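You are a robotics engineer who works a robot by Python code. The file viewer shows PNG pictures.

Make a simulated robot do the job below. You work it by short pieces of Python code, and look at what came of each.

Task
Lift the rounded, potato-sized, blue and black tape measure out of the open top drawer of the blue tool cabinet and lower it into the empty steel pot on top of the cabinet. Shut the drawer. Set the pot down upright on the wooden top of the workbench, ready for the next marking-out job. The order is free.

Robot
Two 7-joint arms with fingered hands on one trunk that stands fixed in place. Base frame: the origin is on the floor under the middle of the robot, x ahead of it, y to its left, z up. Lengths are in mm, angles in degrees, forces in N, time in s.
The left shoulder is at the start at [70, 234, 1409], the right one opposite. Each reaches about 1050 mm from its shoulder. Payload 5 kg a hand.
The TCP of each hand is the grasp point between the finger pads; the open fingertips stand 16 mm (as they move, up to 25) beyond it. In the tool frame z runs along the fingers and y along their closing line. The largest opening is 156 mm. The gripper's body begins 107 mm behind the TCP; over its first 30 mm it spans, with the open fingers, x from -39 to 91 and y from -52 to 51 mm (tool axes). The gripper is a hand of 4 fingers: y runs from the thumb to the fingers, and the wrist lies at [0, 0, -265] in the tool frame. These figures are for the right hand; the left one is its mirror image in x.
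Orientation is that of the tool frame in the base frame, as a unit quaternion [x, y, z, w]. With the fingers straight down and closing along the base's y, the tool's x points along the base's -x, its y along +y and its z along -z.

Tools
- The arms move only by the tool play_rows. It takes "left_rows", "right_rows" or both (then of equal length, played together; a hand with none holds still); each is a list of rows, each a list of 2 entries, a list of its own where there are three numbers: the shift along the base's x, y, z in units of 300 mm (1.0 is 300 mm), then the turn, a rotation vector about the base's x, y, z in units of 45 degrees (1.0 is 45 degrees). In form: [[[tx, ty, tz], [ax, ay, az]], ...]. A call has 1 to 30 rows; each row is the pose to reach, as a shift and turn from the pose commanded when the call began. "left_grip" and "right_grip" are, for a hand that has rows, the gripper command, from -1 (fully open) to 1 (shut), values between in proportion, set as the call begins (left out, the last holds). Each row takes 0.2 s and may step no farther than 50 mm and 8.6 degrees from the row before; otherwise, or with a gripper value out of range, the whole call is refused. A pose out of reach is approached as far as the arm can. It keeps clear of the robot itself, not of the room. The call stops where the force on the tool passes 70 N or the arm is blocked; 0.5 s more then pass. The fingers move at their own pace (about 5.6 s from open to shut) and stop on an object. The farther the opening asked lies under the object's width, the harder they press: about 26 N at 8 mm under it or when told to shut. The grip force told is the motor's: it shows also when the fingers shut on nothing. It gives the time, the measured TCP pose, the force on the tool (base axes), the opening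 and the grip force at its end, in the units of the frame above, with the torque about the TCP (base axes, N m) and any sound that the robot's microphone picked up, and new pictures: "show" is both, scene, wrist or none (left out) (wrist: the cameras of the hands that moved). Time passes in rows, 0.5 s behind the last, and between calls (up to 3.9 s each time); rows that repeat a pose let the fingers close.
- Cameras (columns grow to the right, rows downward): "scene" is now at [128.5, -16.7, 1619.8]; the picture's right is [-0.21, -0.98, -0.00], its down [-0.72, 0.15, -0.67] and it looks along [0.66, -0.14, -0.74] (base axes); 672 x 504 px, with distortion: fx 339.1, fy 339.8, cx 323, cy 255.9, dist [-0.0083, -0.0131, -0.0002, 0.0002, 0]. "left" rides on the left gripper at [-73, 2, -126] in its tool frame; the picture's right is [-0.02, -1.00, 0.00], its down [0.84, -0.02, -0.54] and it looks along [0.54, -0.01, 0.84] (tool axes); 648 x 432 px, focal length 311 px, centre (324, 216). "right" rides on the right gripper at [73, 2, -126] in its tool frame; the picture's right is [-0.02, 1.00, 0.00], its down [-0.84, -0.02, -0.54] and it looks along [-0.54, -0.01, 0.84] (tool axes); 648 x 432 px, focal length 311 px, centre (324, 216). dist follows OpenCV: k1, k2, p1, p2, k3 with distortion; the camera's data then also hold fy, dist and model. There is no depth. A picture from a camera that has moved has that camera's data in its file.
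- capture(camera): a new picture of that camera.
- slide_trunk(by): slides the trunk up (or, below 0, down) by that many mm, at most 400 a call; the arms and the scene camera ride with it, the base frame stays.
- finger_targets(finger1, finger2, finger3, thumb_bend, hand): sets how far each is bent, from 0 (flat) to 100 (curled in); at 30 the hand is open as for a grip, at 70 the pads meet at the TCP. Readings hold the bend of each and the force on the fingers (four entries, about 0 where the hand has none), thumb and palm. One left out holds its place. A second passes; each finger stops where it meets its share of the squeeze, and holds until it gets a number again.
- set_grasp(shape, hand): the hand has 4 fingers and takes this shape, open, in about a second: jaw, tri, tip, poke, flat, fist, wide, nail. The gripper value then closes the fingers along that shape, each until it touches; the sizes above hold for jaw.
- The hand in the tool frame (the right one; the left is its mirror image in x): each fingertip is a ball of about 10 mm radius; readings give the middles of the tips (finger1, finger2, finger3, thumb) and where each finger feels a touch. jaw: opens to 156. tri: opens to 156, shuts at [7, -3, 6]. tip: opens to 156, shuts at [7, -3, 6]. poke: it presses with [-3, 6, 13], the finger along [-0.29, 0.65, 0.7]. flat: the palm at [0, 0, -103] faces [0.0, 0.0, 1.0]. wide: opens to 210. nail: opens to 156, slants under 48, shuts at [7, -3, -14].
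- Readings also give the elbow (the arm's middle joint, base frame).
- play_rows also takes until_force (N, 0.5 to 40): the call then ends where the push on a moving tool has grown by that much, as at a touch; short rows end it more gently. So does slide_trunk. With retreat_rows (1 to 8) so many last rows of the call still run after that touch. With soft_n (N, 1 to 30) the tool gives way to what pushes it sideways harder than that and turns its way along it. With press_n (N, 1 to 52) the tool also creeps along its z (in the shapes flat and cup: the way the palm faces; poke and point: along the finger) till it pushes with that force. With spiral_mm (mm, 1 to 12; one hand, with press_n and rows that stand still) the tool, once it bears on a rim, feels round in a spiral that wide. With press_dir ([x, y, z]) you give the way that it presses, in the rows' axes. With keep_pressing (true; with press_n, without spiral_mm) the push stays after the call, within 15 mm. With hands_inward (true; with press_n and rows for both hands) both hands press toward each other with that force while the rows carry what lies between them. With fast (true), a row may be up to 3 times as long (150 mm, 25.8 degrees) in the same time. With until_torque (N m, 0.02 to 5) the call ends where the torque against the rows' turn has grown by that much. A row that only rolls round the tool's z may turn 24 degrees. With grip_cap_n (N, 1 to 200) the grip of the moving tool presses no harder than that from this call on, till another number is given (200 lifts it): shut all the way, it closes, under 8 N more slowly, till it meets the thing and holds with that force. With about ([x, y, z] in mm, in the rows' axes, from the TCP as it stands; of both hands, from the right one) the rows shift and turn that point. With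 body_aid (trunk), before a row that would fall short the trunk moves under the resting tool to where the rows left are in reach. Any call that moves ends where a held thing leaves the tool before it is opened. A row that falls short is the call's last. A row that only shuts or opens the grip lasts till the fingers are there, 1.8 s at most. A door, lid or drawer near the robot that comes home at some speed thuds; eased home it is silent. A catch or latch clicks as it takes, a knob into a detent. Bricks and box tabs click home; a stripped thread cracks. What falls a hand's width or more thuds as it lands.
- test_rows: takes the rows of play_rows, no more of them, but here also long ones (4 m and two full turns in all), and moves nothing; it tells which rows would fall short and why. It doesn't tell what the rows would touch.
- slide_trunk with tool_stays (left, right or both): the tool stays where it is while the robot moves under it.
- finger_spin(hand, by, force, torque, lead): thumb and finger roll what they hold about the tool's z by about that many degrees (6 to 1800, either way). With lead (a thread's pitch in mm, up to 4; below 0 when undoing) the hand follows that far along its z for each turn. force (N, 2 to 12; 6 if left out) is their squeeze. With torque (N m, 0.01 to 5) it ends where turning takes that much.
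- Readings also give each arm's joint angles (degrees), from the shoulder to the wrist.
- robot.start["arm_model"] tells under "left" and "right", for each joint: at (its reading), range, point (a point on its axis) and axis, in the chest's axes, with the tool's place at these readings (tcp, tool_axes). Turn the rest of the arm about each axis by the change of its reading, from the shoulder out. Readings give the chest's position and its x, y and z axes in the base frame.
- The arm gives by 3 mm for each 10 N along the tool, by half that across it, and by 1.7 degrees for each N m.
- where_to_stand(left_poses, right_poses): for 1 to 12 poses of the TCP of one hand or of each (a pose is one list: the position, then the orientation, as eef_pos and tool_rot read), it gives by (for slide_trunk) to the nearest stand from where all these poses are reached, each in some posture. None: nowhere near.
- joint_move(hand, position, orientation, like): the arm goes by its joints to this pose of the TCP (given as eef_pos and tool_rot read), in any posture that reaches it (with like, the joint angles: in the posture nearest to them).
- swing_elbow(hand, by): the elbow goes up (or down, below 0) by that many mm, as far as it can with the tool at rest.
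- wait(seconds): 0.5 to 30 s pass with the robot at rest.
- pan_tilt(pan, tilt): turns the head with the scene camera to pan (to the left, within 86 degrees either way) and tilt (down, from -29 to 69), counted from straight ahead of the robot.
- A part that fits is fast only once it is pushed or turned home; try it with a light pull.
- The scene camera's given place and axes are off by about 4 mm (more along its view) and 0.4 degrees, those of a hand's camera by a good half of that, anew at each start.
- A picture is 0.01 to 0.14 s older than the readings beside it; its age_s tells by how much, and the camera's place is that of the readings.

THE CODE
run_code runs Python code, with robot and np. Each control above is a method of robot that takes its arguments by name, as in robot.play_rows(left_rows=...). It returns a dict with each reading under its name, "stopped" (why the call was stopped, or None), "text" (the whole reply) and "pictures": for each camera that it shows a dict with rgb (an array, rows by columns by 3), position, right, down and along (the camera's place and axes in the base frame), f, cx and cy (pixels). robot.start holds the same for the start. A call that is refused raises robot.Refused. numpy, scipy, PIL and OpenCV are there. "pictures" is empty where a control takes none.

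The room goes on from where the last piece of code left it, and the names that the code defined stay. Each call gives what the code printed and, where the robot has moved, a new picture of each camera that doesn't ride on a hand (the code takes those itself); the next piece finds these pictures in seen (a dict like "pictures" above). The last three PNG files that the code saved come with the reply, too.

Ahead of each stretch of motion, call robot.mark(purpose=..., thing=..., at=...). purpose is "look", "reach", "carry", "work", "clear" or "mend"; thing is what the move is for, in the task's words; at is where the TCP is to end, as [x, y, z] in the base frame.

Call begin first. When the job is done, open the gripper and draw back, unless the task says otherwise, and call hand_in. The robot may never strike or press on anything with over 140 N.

Request:
begin()

```text
The code runs in /workdir/runs/start0.
time_s: 0.0
left_eef_pos: [524.4, 98.4, 1334.2]
left_tool_rot: [0.0, 1.0, 0.0, 0.0]
left_force: [-0.7, -0.6, 0.5]
left_torque: [0.04, 0.0, 0.04]
left_grip_width: 155.9
left_finger_force: 0.1
left_shape: jaw
left_bend: [30.0, 30.0, 30.0, 30.0]
left_finger forces: [0.1, 0.0, 0.0, 0.1, 0.1, 0.0]
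left_fingertips: [[-22.3, 88.0, 6.2], [22.1, 88.0, 5.8], [21.3, -87.6, 6.2], [-21.7, -88.3, 6.7]]
left_joint angles: [99.6, 44.0, -77.0, 99.0, -79.7, 108.1, -32.6]
left_elbow: [340.4, 454.8, 1464.4]
right_eef_pos: [520.8, -376.1, 1361.8]
right_tool_rot: [0.0, 1.0, 0.0, 0.0]
right_force: [-0.2, 0.6, 0.6]
right_torque: [0.0, -0.03, 0.02]
right_grip_width: 155.7
right_finger_force: 0.1
right_shape: jaw
right_bend: [30.0, 30.0, 30.0, 30.0]
right_finger forces: [0.0, 0.0, 0.0, 0.0, 0.0, 0.0]
right_fingertips: [[22.2, 86.8, 6.2], [-22.5, 86.8, 6.1], [-21.9, -86.9, 6.5], [21.8, -86.7, 6.2]]
right_joint angles: [-5.8, 123.3, 13.4, 98.9, -56.3, 90.5, 104.9]
right_elbow: [124.7, -524.7, 1605.2]
trunk travel left (down, up): [-795.0, 145.0]
chest position: [0.2, 0.2, 1408.6]
chest axes: [[1.0, -0.0004, -0.0001], [0.0004, 1.0, 0.0001], [0.0001, -0.0001, 1.0]]
head pan, tilt: [-11.9, 47.6]
at 0 s; pictures: scene
```

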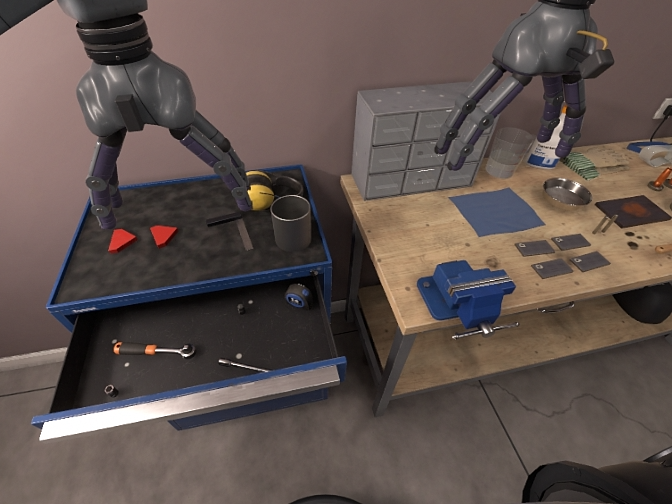

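```python
from PIL import Image
import cv2, json
print(robot.start.keys())
print(robot.start["arm_model"])
P={}
for c in ["scene","left","right"]:
    r=robot.capture(camera=c)
    p=r["pictures"][c]; P[c]=p
    print(c,{k:v for k,v in p.items() if k!='rgb'})
Image.fromarray(P["scene"]["rgb"]).resize((2016,1512),Image.LANCZOS).save("s.png")
Image.fromarray(P["left"]["rgb"]).resize((1296,864),Image.LANCZOS).save("l.png")
Image.fromarray(P["right"]["rgb"]).resize((1296,864),Image.LANCZOS).save("r.png")
```

```text
dict_keys(['stopped', 'text', 'time_s', 'left_eef_pos', 'left_tool_rot', 'left_force', 'left_torque', 'left_grip_width', 'left_finger_force', 'left_shape', 'left_bend', 'left_finger forces', 'left_fingertips', 'left_joint angles', 'left_elbow', 'right_eef_pos', 'right_tool_rot', 'right_force', 'right_torque', 'right_grip_width', 'right_finger_force', 'right_shape', 'right_bend', 'right_finger forces', 'right_fingertips', 'right_joint angles', 'right_elbow', 'trunk travel left (down, up)', 'chest position', 'chest axes', 'head pan, tilt', 'pictures', 'arm_model'])
{'left': {'at': [99.58, 44.03, -77.05, 98.98, -79.67, 108.11, -32.63], 'range': [[-66.0, 170.0], [-23.0, 147.0], [-147.0, 147.0], [2.0, 144.0], [-164.0, 164.0], [-115.0, 115.0], [-172.0, 172.0]], 'point': [[69.8, 157.1, 0.1], [69.8, 233.7, 0.1], [144.5, 307.0, 12.7], [339.6, 455.0, 53.1], [435.1, 365.7, 100.7], [525.1, 99.1, 190.2], [525.1, 99.0, 135.2]], 'axis': [[0.0, -1.0, 0.0001], [-0.1666, 0.0001, 0.986], [-0.7089, -0.695, -0.1197], [0.3159, -0.1612, -0.935], [-0.5122, 0.8006, -0.3111], [0.8424, 0.5389, -0.0002], [0.0, 0.0003, 1.0]], 'slides': [False, False, False, False, False, False, False], 'tcp': [525.1, 99.0, -74.5], 'tool_axes': [[-1.0, 0.0004, 0.0], [0.0004, 1.0, -0.0003], [0.0, -0.0003, -1.0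]]}, 'right': {'at': [-5.82, 123.34, 13.44, 98.92, -56.3, 90.49, 104.87], 'range': [[-66.0, 170.0], [-23.0, 147.0], [-147.0, 147.0], [2.0, 144.0], [-164.0, 164.0], [-115.0, 115.0], [-172.0, 172.0]], 'point': [[69.8, -156.8, 0.1], [69.8, -233.4, 0.1], [75.7, -321.5, 57.8], [121.8, -522.8, 195.4], [259.3, -514.7, 214.8], [519.8, -375.6, 217.3], [519.8, -375.6, 162.3]], 'axis': [[0.0, -1.0, 0.0001], [-0.9949, 0.0, 0.1013], [0.0557, -0.8354, 0.5468], [-0.149, 0.5346, 0.8319], [0.9667, 0.2557, 0.0088], [-0.2557, 0.9668, -0.0001], [0.0002, -0.0001, -1.0]], 'slides': [False, False, False, False, False, False, False], 'tcp': [519.8, -375.6, -47.3], 'tool_axes': [[-1.0, 0.001, -0.0002], [0.001, 1.0, -0.0001], [0.0002, -0.0001, -1.0]]}}
scene {'position': array([ 128.5,  -16.7, 1619.8]), 'right': array([-2.058e-01, -9.786e-01, -1.000e-04]), 'down': array([-0.7224,  0.152 , -0.6746]), 'along': array([ 0.6601, -0.1388, -0.7382]), 'f': 339.1, 'cx': 323.0, 'cy': 255.9, 'fy': 339.8, 'dist': array([-0.0083, -0.0131, -0.0002,  0.0002,  0.    ]), 'model': 'radial', 'age_s': 0.05}
left {'position': array([ 597.6,   99.5, 1461.8]), 'right': array([ 2.420e-02, -9.997e-01,  6.000e-04]), 'down': array([-0.8384, -0.02  ,  0.5447]), 'along': array([-0.5444, -0.0137, -0.8387]), 'f': 310.6, 'cx': 324.0, 'cy': 216.0, 'age_s': 0.03}
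right {'position': array([ 447.3, -375.3, 1487. ]), 'right': array([ 2.480e-02,  9.997e-01, -5.000e-04]), 'down': array([ 0.8377, -0.0205,  0.5457]), 'along': array([ 0.5455, -0.0139, -0.838 ]), 'f': 310.6, 'cx': 324.0, 'cy': 216.0, 'age_s': 0.044}
at 0 s; pictures: l.png, r.png
```

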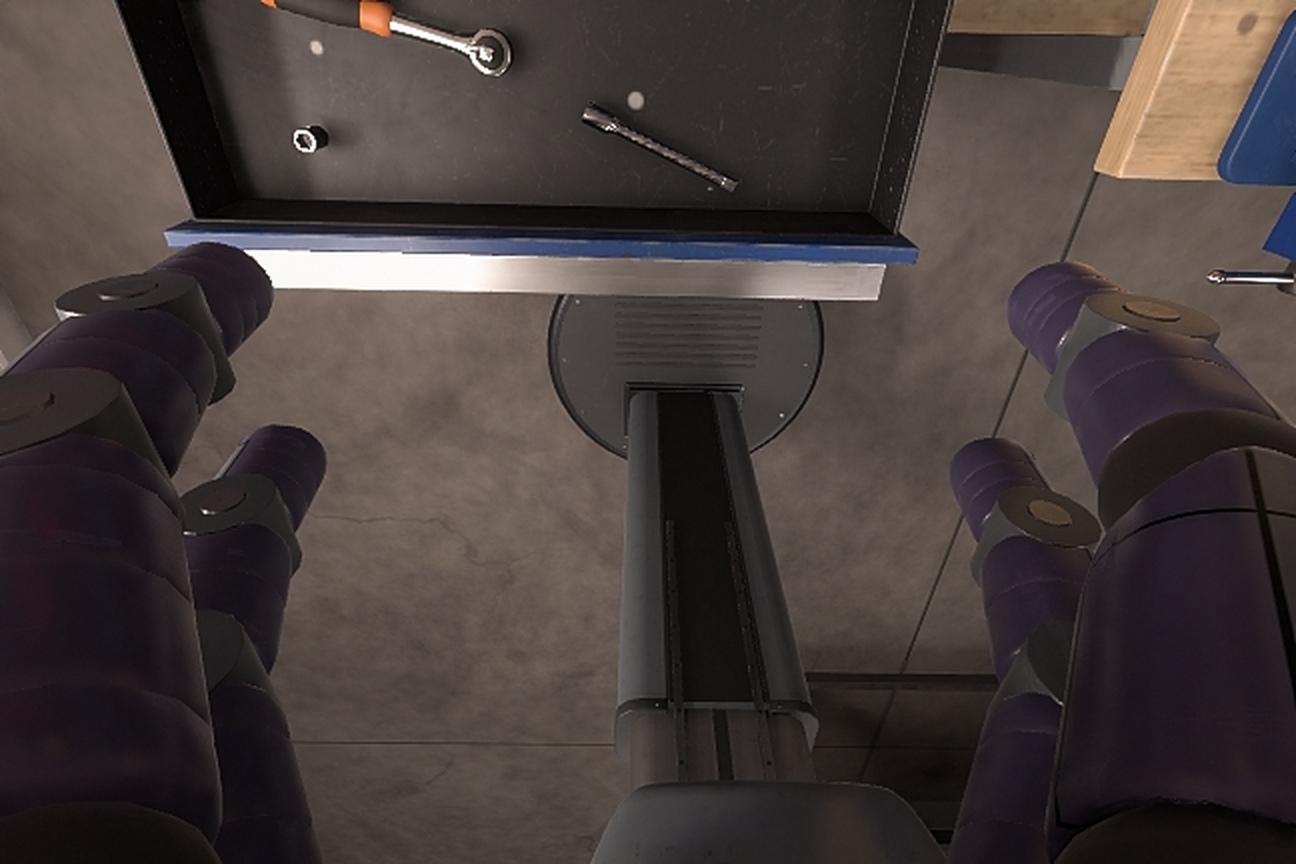

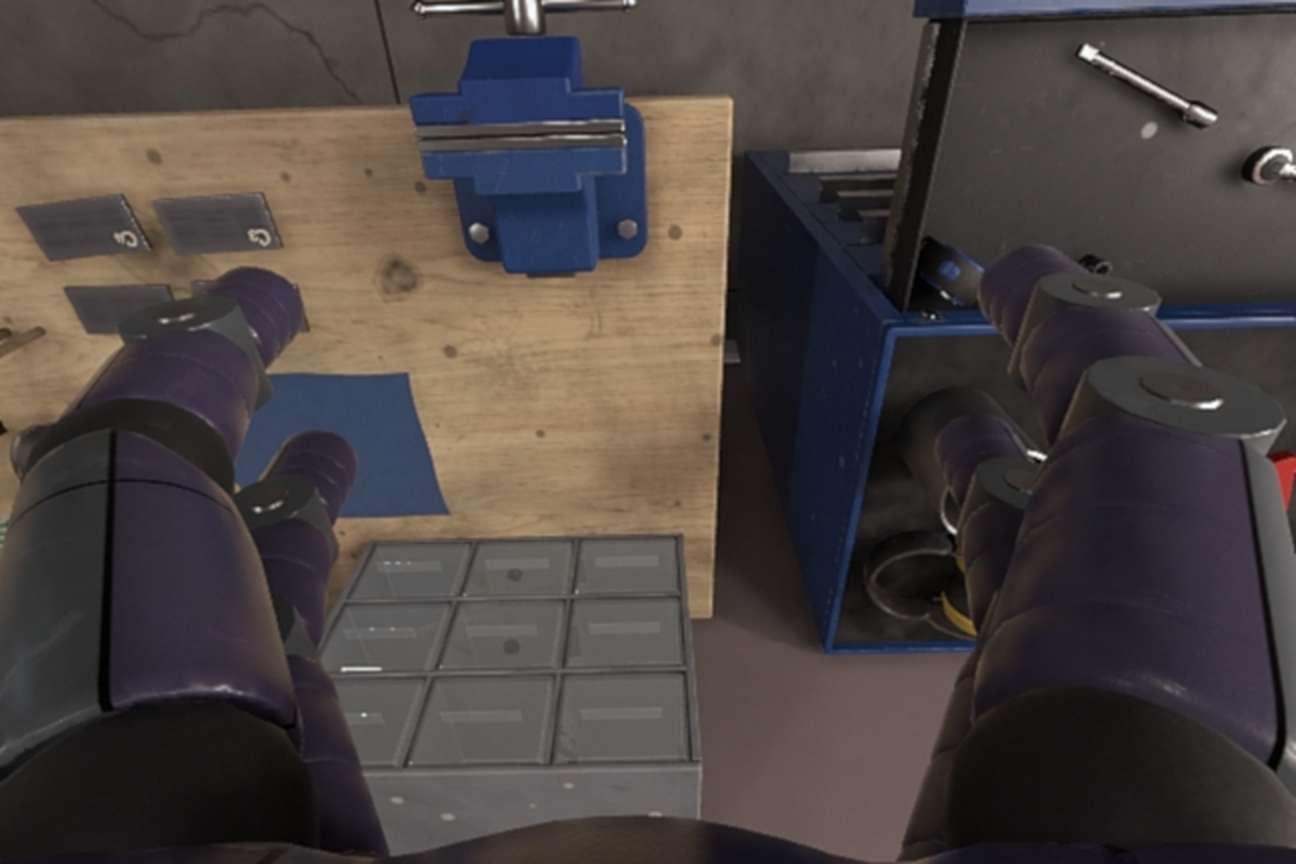

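View /workdir/runs/start0/s.png

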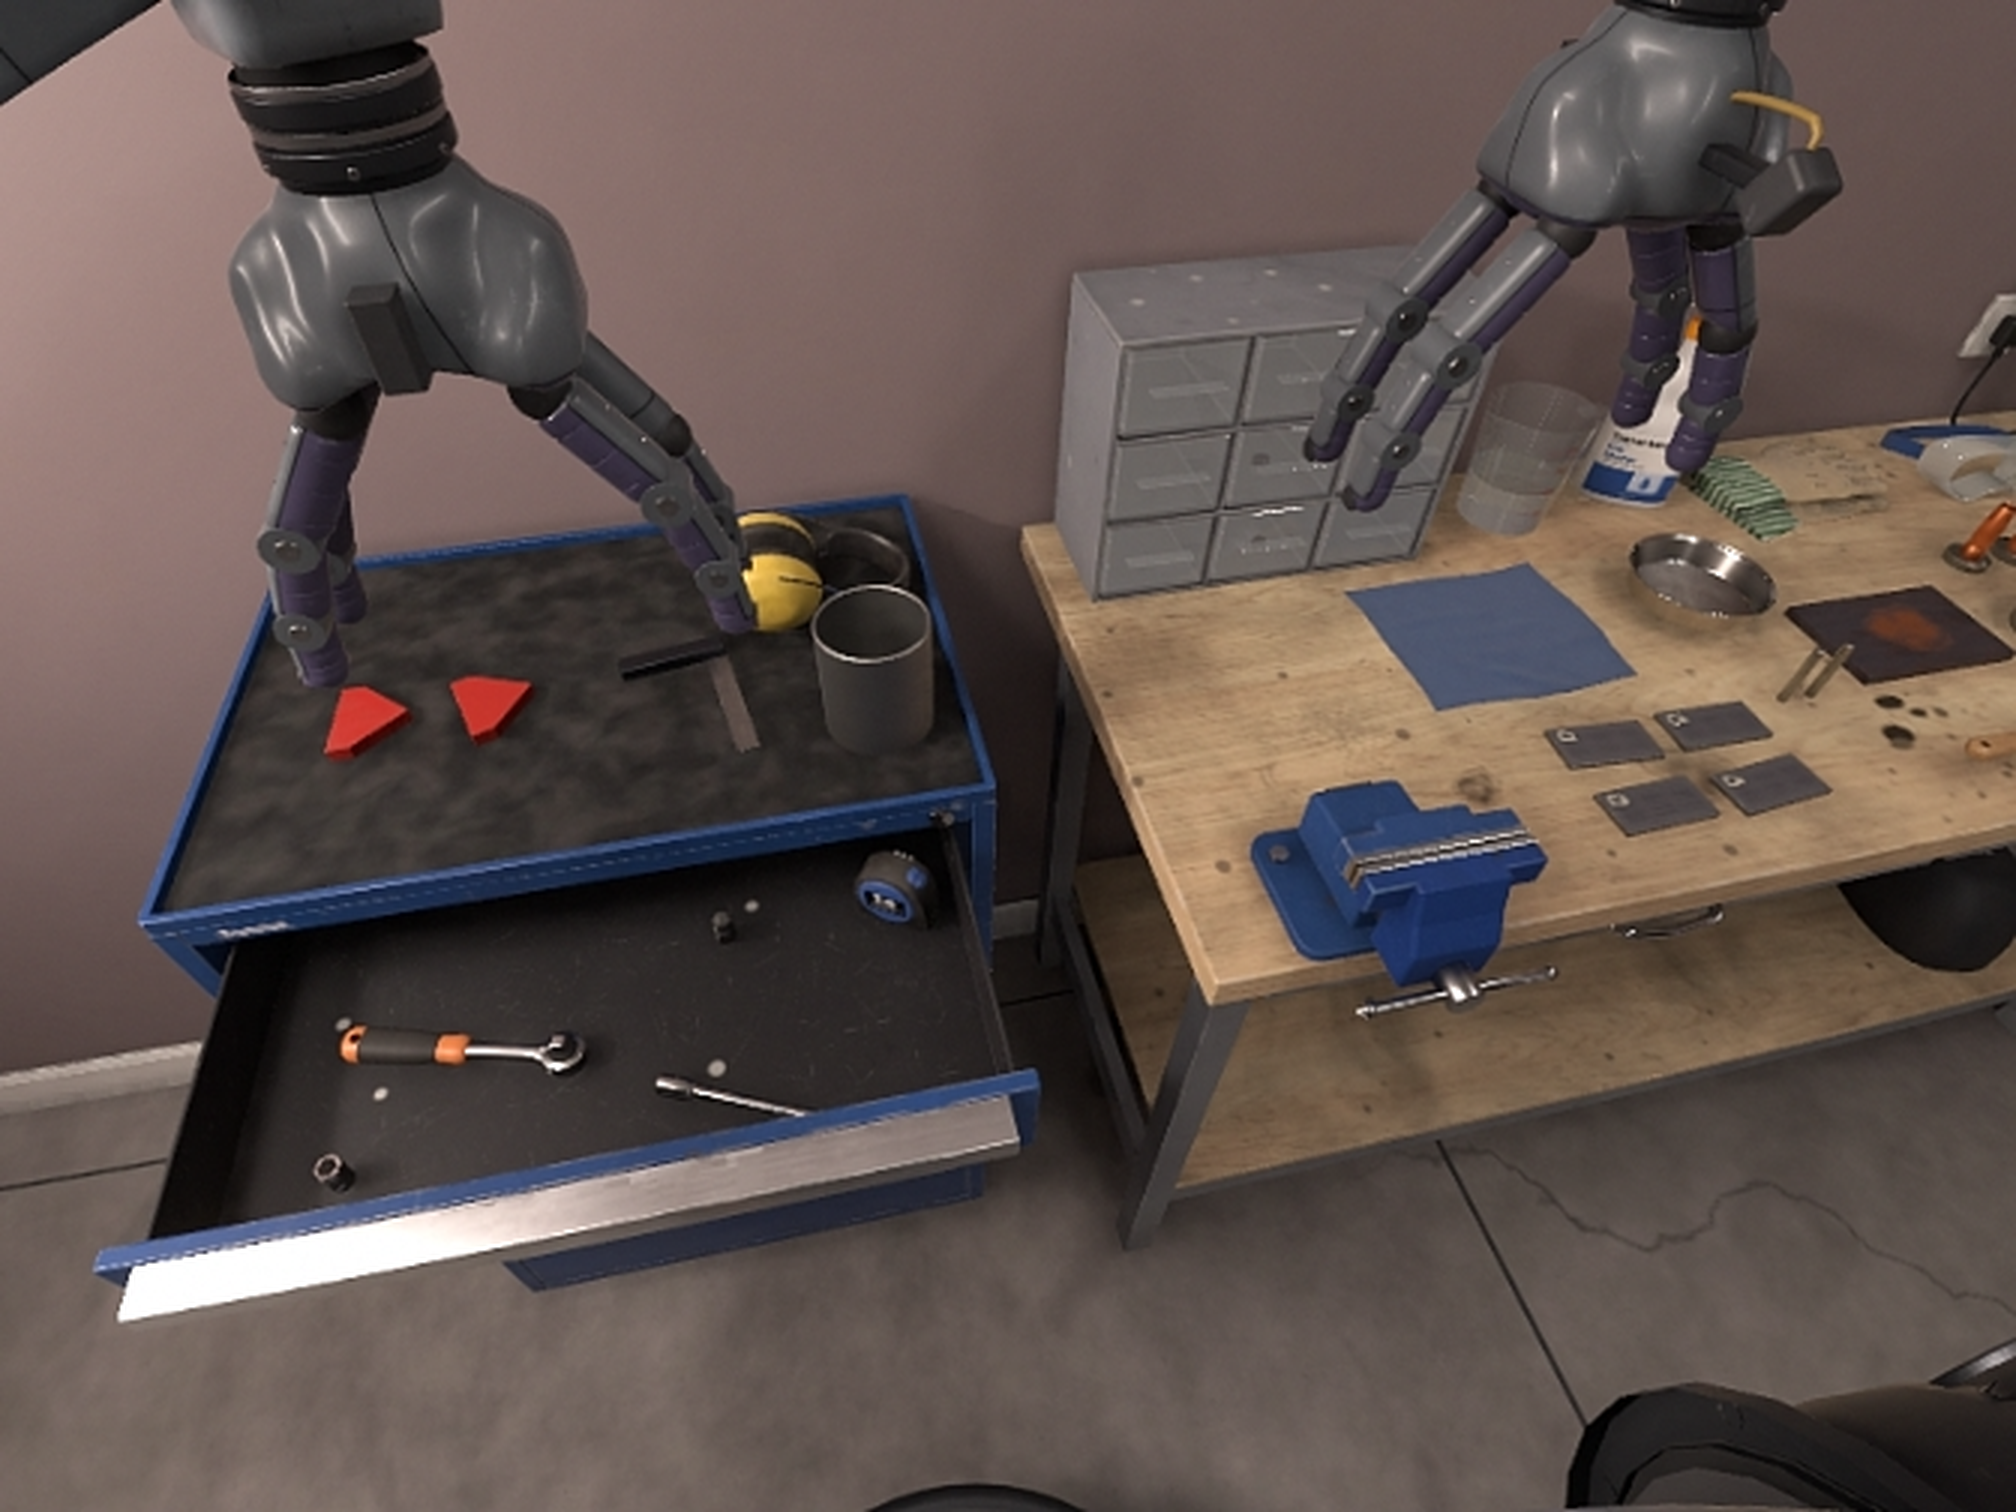

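```python
def ray(p,u,v):
    if 'dist' in p and p.get('dist') is not None:
        K=np.array([[p['f'],0,p['cx']],[0,p.get('fy',p['f']),p['cy']],[0,0,1]])
        x,y=cv2.undistortPoints(np.array([[[u,v]]],float),K,np.array(p['dist'],float))[0,0]
    else:
        x=(u-p['cx'])/p['f'];y=(v-p['cy'])/p['f']
    d=x*np.array(p['right'])+y*np.array(p['down'])+np.array(p['along'])
    return np.array(p['position'],float),d/np.linalg.norm(d)
def proj(p,X):
    X=np.atleast_2d(np.array(X,float))-p['position']
    c=np.stack([X@p['right'],X@p['down'],X@p['along']],1)
    K=np.array([[p['f'],0,p['cx']],[0,p.get('fy',p['f']),p['cy']],[0,0,1]])
    d=np.array(p['dist'],float) if p.get('dist') is not None else np.zeros(5)
    return cv2.projectPoints(c,np.zeros(3),np.zeros(3),K,d)[0][:,0]
def tri(*obs):
    A=np.zeros((3,3));b=np.zeros(3);R=[]
    for p,u,v in obs:
        o,d=ray(p,u,v);M=np.eye(3)-np.outer(d,d);A+=M;b+=M@o;R.append((o,M))
    X=np.linalg.solve(A,b)
    return X.round(1),[round(float(np.linalg.norm(M@(X-o))),1) for o,M in R]
def onz(p,u,v,z):
    o,d=ray(p,u,v);return (o+d*(z-o[2])/d[2]).round(1)
def crop(p,u0,v0,u1,v1,name,s=8,gamma=1.0,grid=10,pts=None):
    im=p['rgb'][v0:v1,u0:u1].astype(float)/255
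    im=(im**gamma*255).astype(np.uint8)
    im=cv2.resize(im,None,fx=s,fy=s,interpolation=cv2.INTER_CUBIC)
    im=np.ascontiguousarray(im)
    for u in range((u0//grid+1)*grid,u1,grid):
        x=int((u-u0+.5)*s);cv2.line(im,(x,0),(x,8),(255,255,0),1);cv2.putText(im,str(u),(x-12,20),0,.4,(255,255,0),1)
    for v in range((v0//grid+1)*grid,v1,grid):
        y=int((v-v0+.5)*s);cv2.line(im,(0,y),(8,y),(255,255,0),1);cv2.putText(im,str(v),(10,y+4),0,.4,(255,255,0),1)
    if pts is not None:
        for u,v in proj(p,pts):
            cv2.circle(im,(int((u-u0+.5)*s),int((v-v0+.5)*s)),2,(0,255,0),-1)
    Image.fromarray(im).save(name)
S,L,Rr=P['scene'],P['left'],P['right']
s3=lambda u,v:(S,(u+.5)/3-.5,(v+.5)/3-.5)
l2=lambda u,v:(L,(u+.5)/2-.5,(v+.5)/2-.5)
r2=lambda u,v:(Rr,(u+.5)/2-.5,(v+.5)/2-.5)
print('white dot',tri(s3(716,1068),l2(636,100),r2(1149,130)))
print('white dot2',tri(s3(380,1094),l2(317,47)))
print('cab FR corner',tri(s3(993,785),r2(886,322)))
print('cab BR corner',tri(s3(906,494),r2(826,652)))
print('bench FL corner',tri(s3(1213,990),r2(731,97),l2(1113,177)))
print('bench BL corner',tri(s3(1022,527),r2(711,616)))
print('drawer front R',tri(s3(1037,1072),l2(917,250)))
print('handle R',tri(s3(1019,1150),l2(878,299)))
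print('drawer front L',tri(s3(95,1270),l2(165,240)))
print('organizer FL',tri(s3(1094,599),r2(683,535)))
print('cloth',tri(s3(1436,710),r2(408,373)),tri(s3(1346,592),r2(449,513)))
crop(S,255,175,345,325,'a.png',s=8,gamma=.6)
crop(Rr,430,90,570,330,'b.png',s=5,gamma=.6)
```

```text
white dot (array([544.8, 108.1, 828. ]), [5.4, 1.5, 5.2])
white dot2 (array([578.1, 380. , 837. ]), [1.8, 1.8])
cab FR corner (array([ 684.2, -159.7,  961.1]), [9.3, 9.3])
cab BR corner (array([1147.3, -156.9,  960.9]), [5.1, 5.1])
bench FL corner (array([ 500.5, -302.9,  890. ]), [6.4, 4.5, 2.4])
bench BL corner (array([1160.5, -301.8,  886.8]), [5.3, 5.3])
drawer front R (array([ 444.8, -133.2,  932. ]), [0.8, 0.8])
handle R (array([ 396.6, -110.5,  923.3]), [3.3, 3.3])
drawer front L (array([437.1, 503.3, 926.3]), [4.5, 4.5])
organizer FL (array([ 991.2, -343.3,  899.5]), [4.6, 4.6])
cloth (array([ 753.9, -637.7,  895.2]), [4.6, 4.6]) (array([ 952.9, -635. ,  892.9]), [4.8, 4.8])
at 0 s; pictures: a.png, b.png
```

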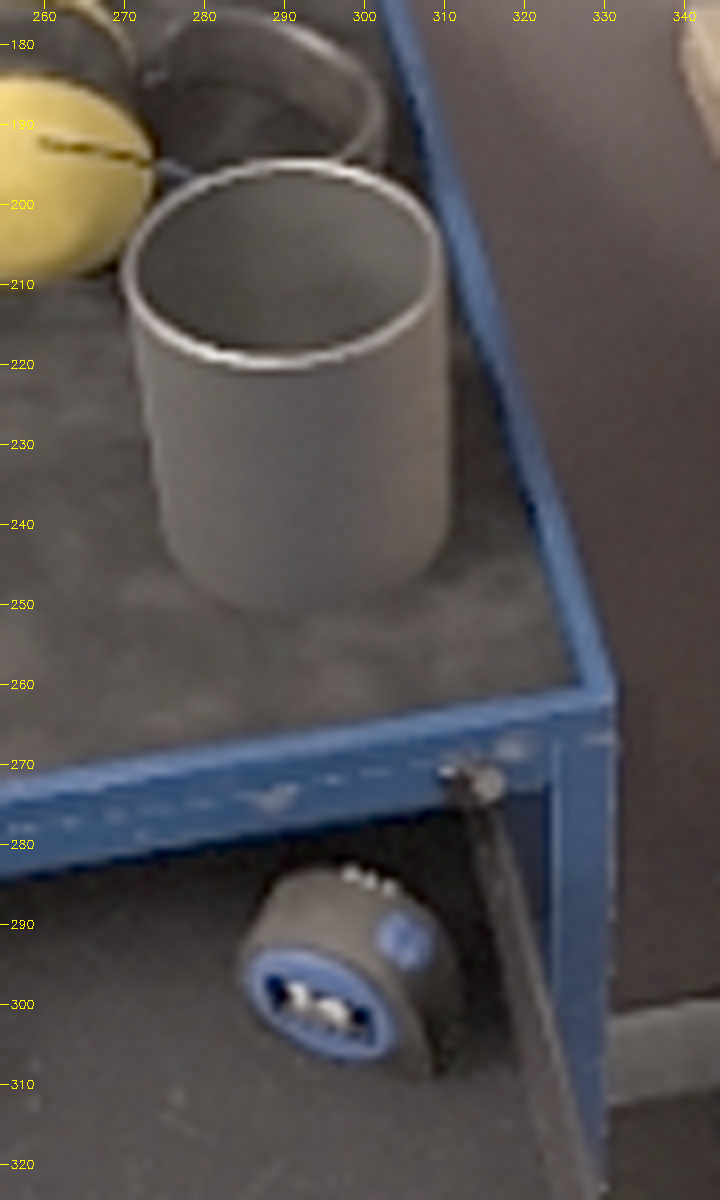

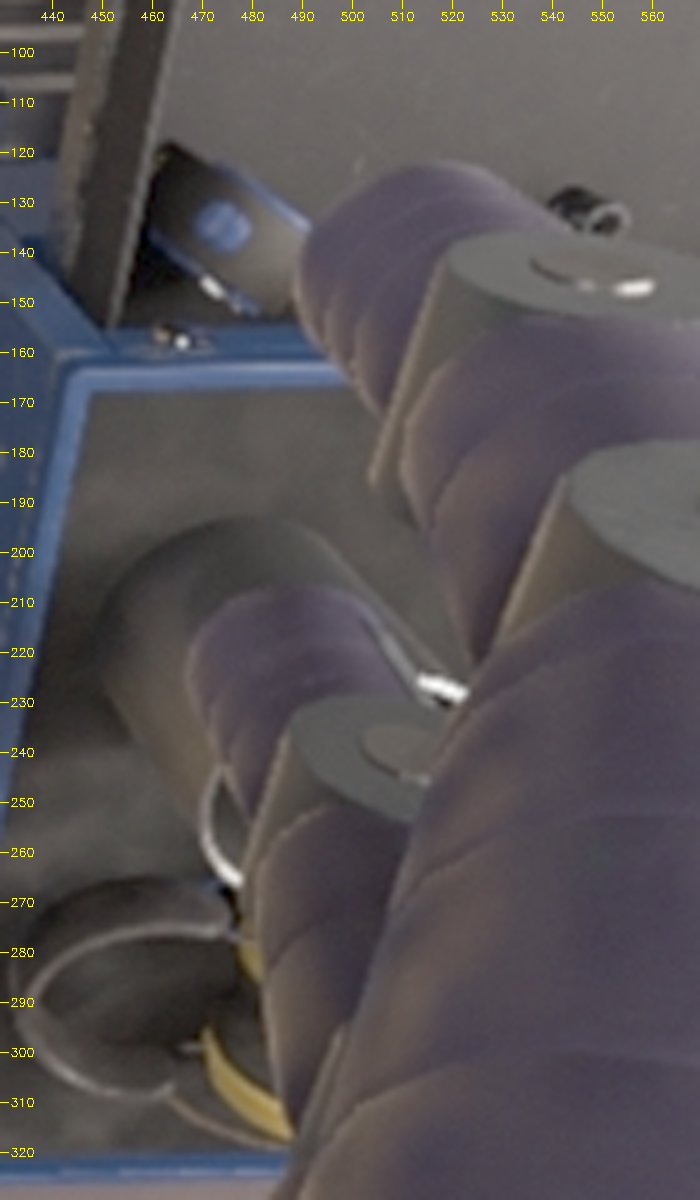

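```python
crop(S,200,255,360,395,'a.png',s=8,gamma=.6)
crop(Rr,340,0,648,180,'b.png',s=5,gamma=.6)
crop(L,270,0,648,160,'c.png',s=4,gamma=.6)
```

```text
at 0 s; pictures: a.png, b.png, c.png
```

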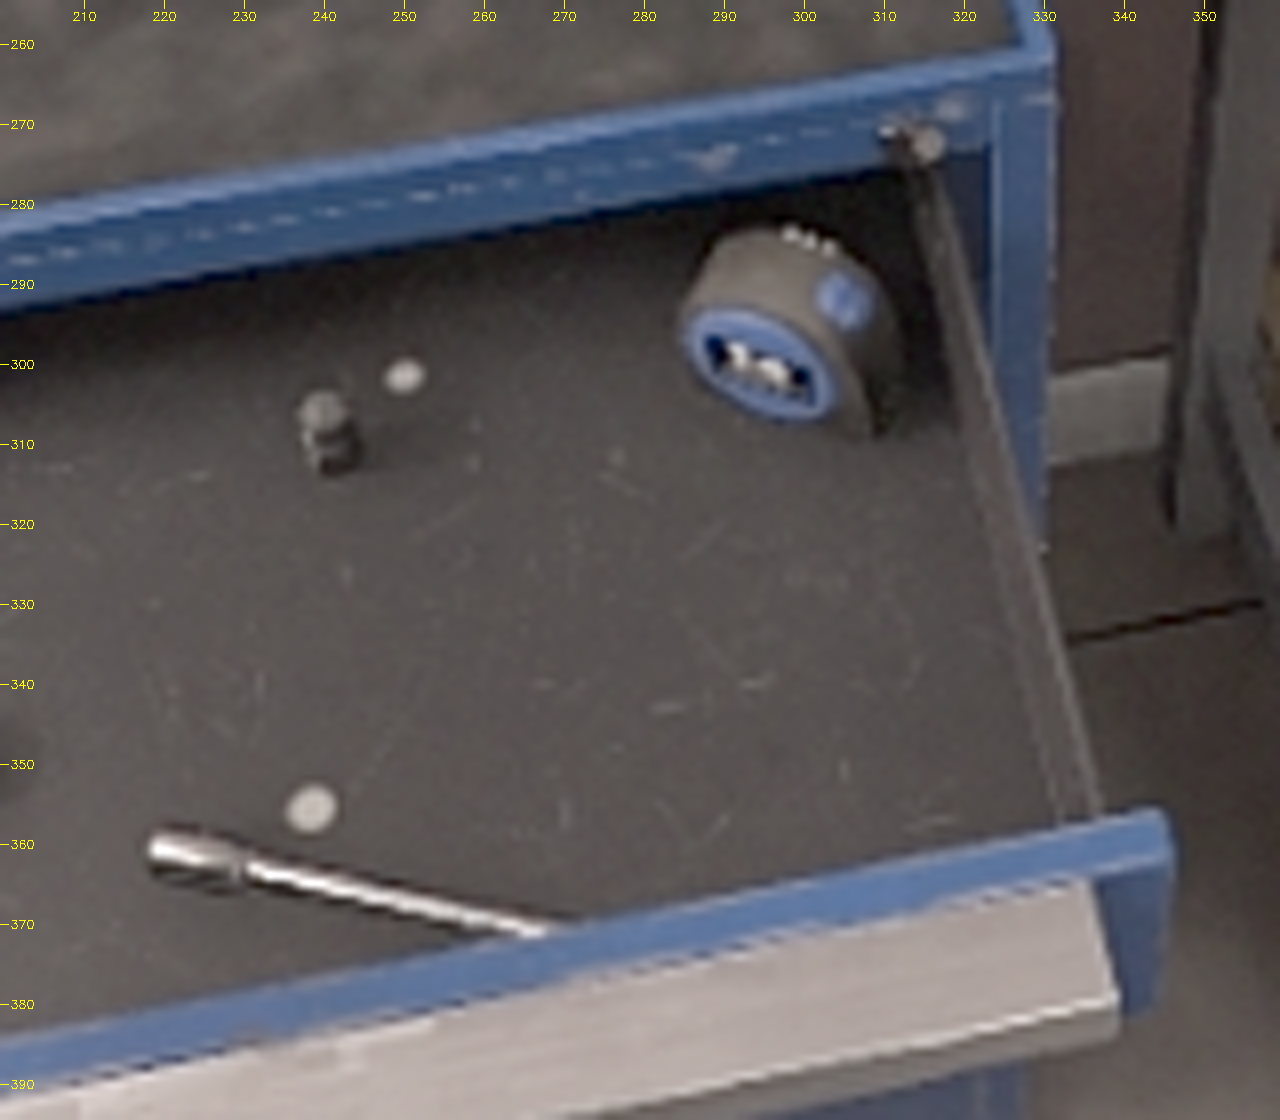

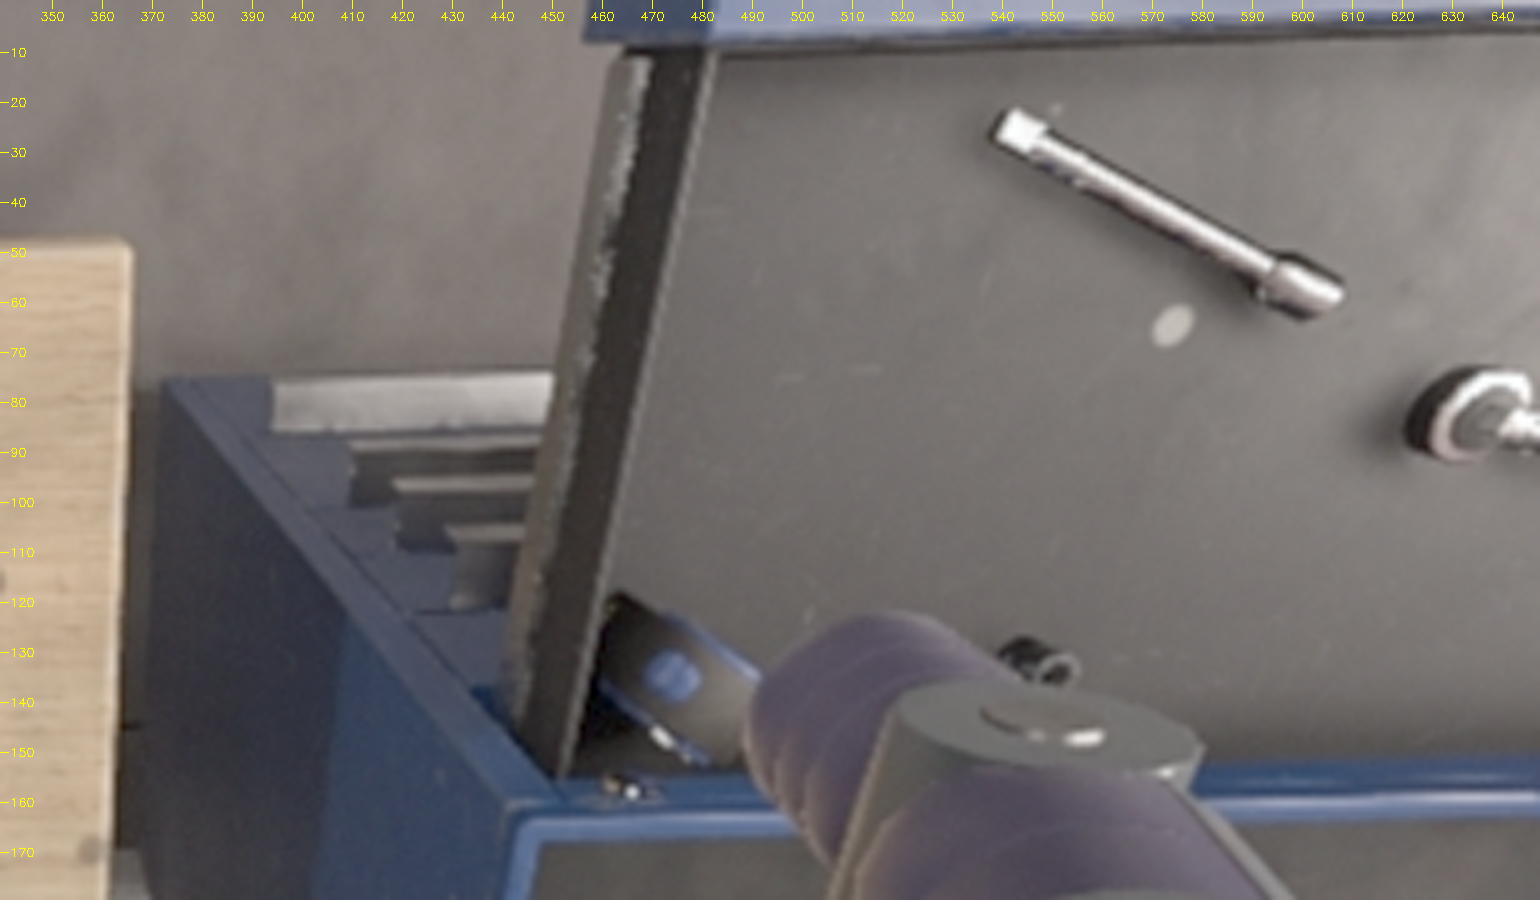

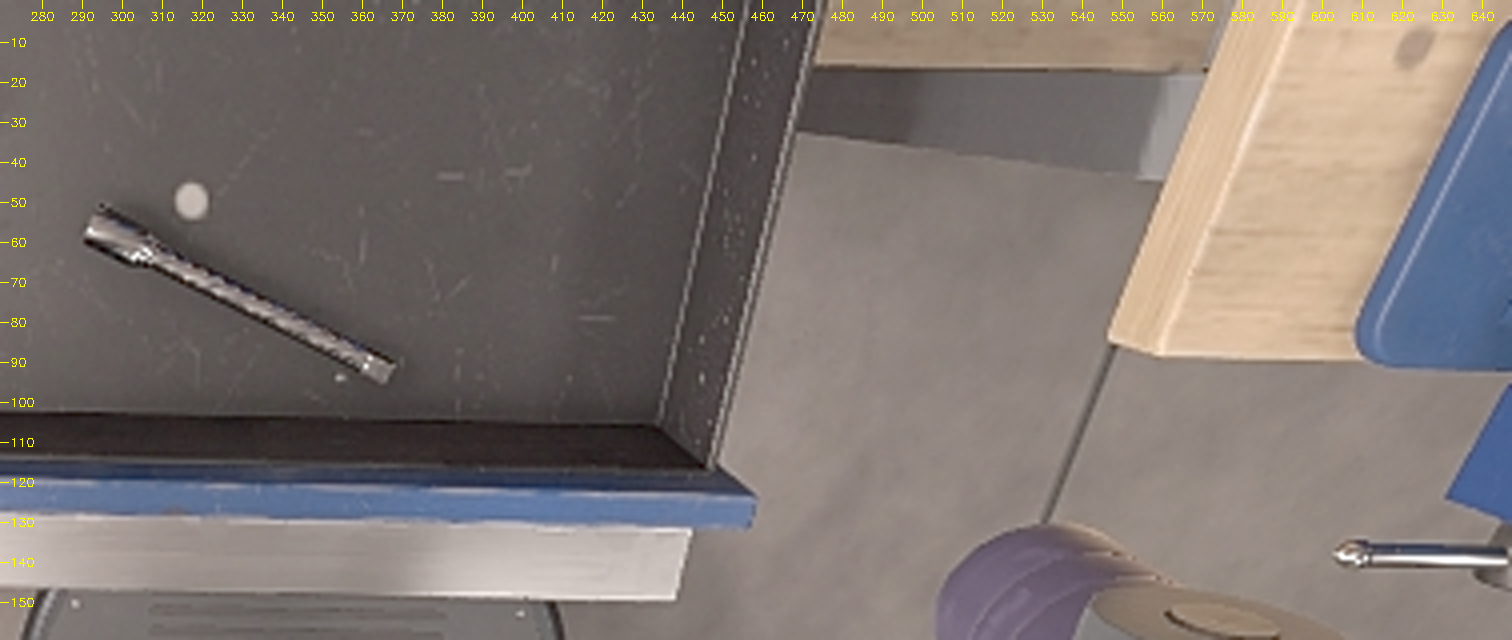

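```python
crop(S,330,165,630,350,'a.png',s=5,gamma=.8)
crop(Rr,0,0,380,330,'b.png',s=4,gamma=.8)
crop(S,20,280,220,450,'c.png',s=6,gamma=.6)
```

```text
at 0 s; pictures: a.png, b.png, c.png
```

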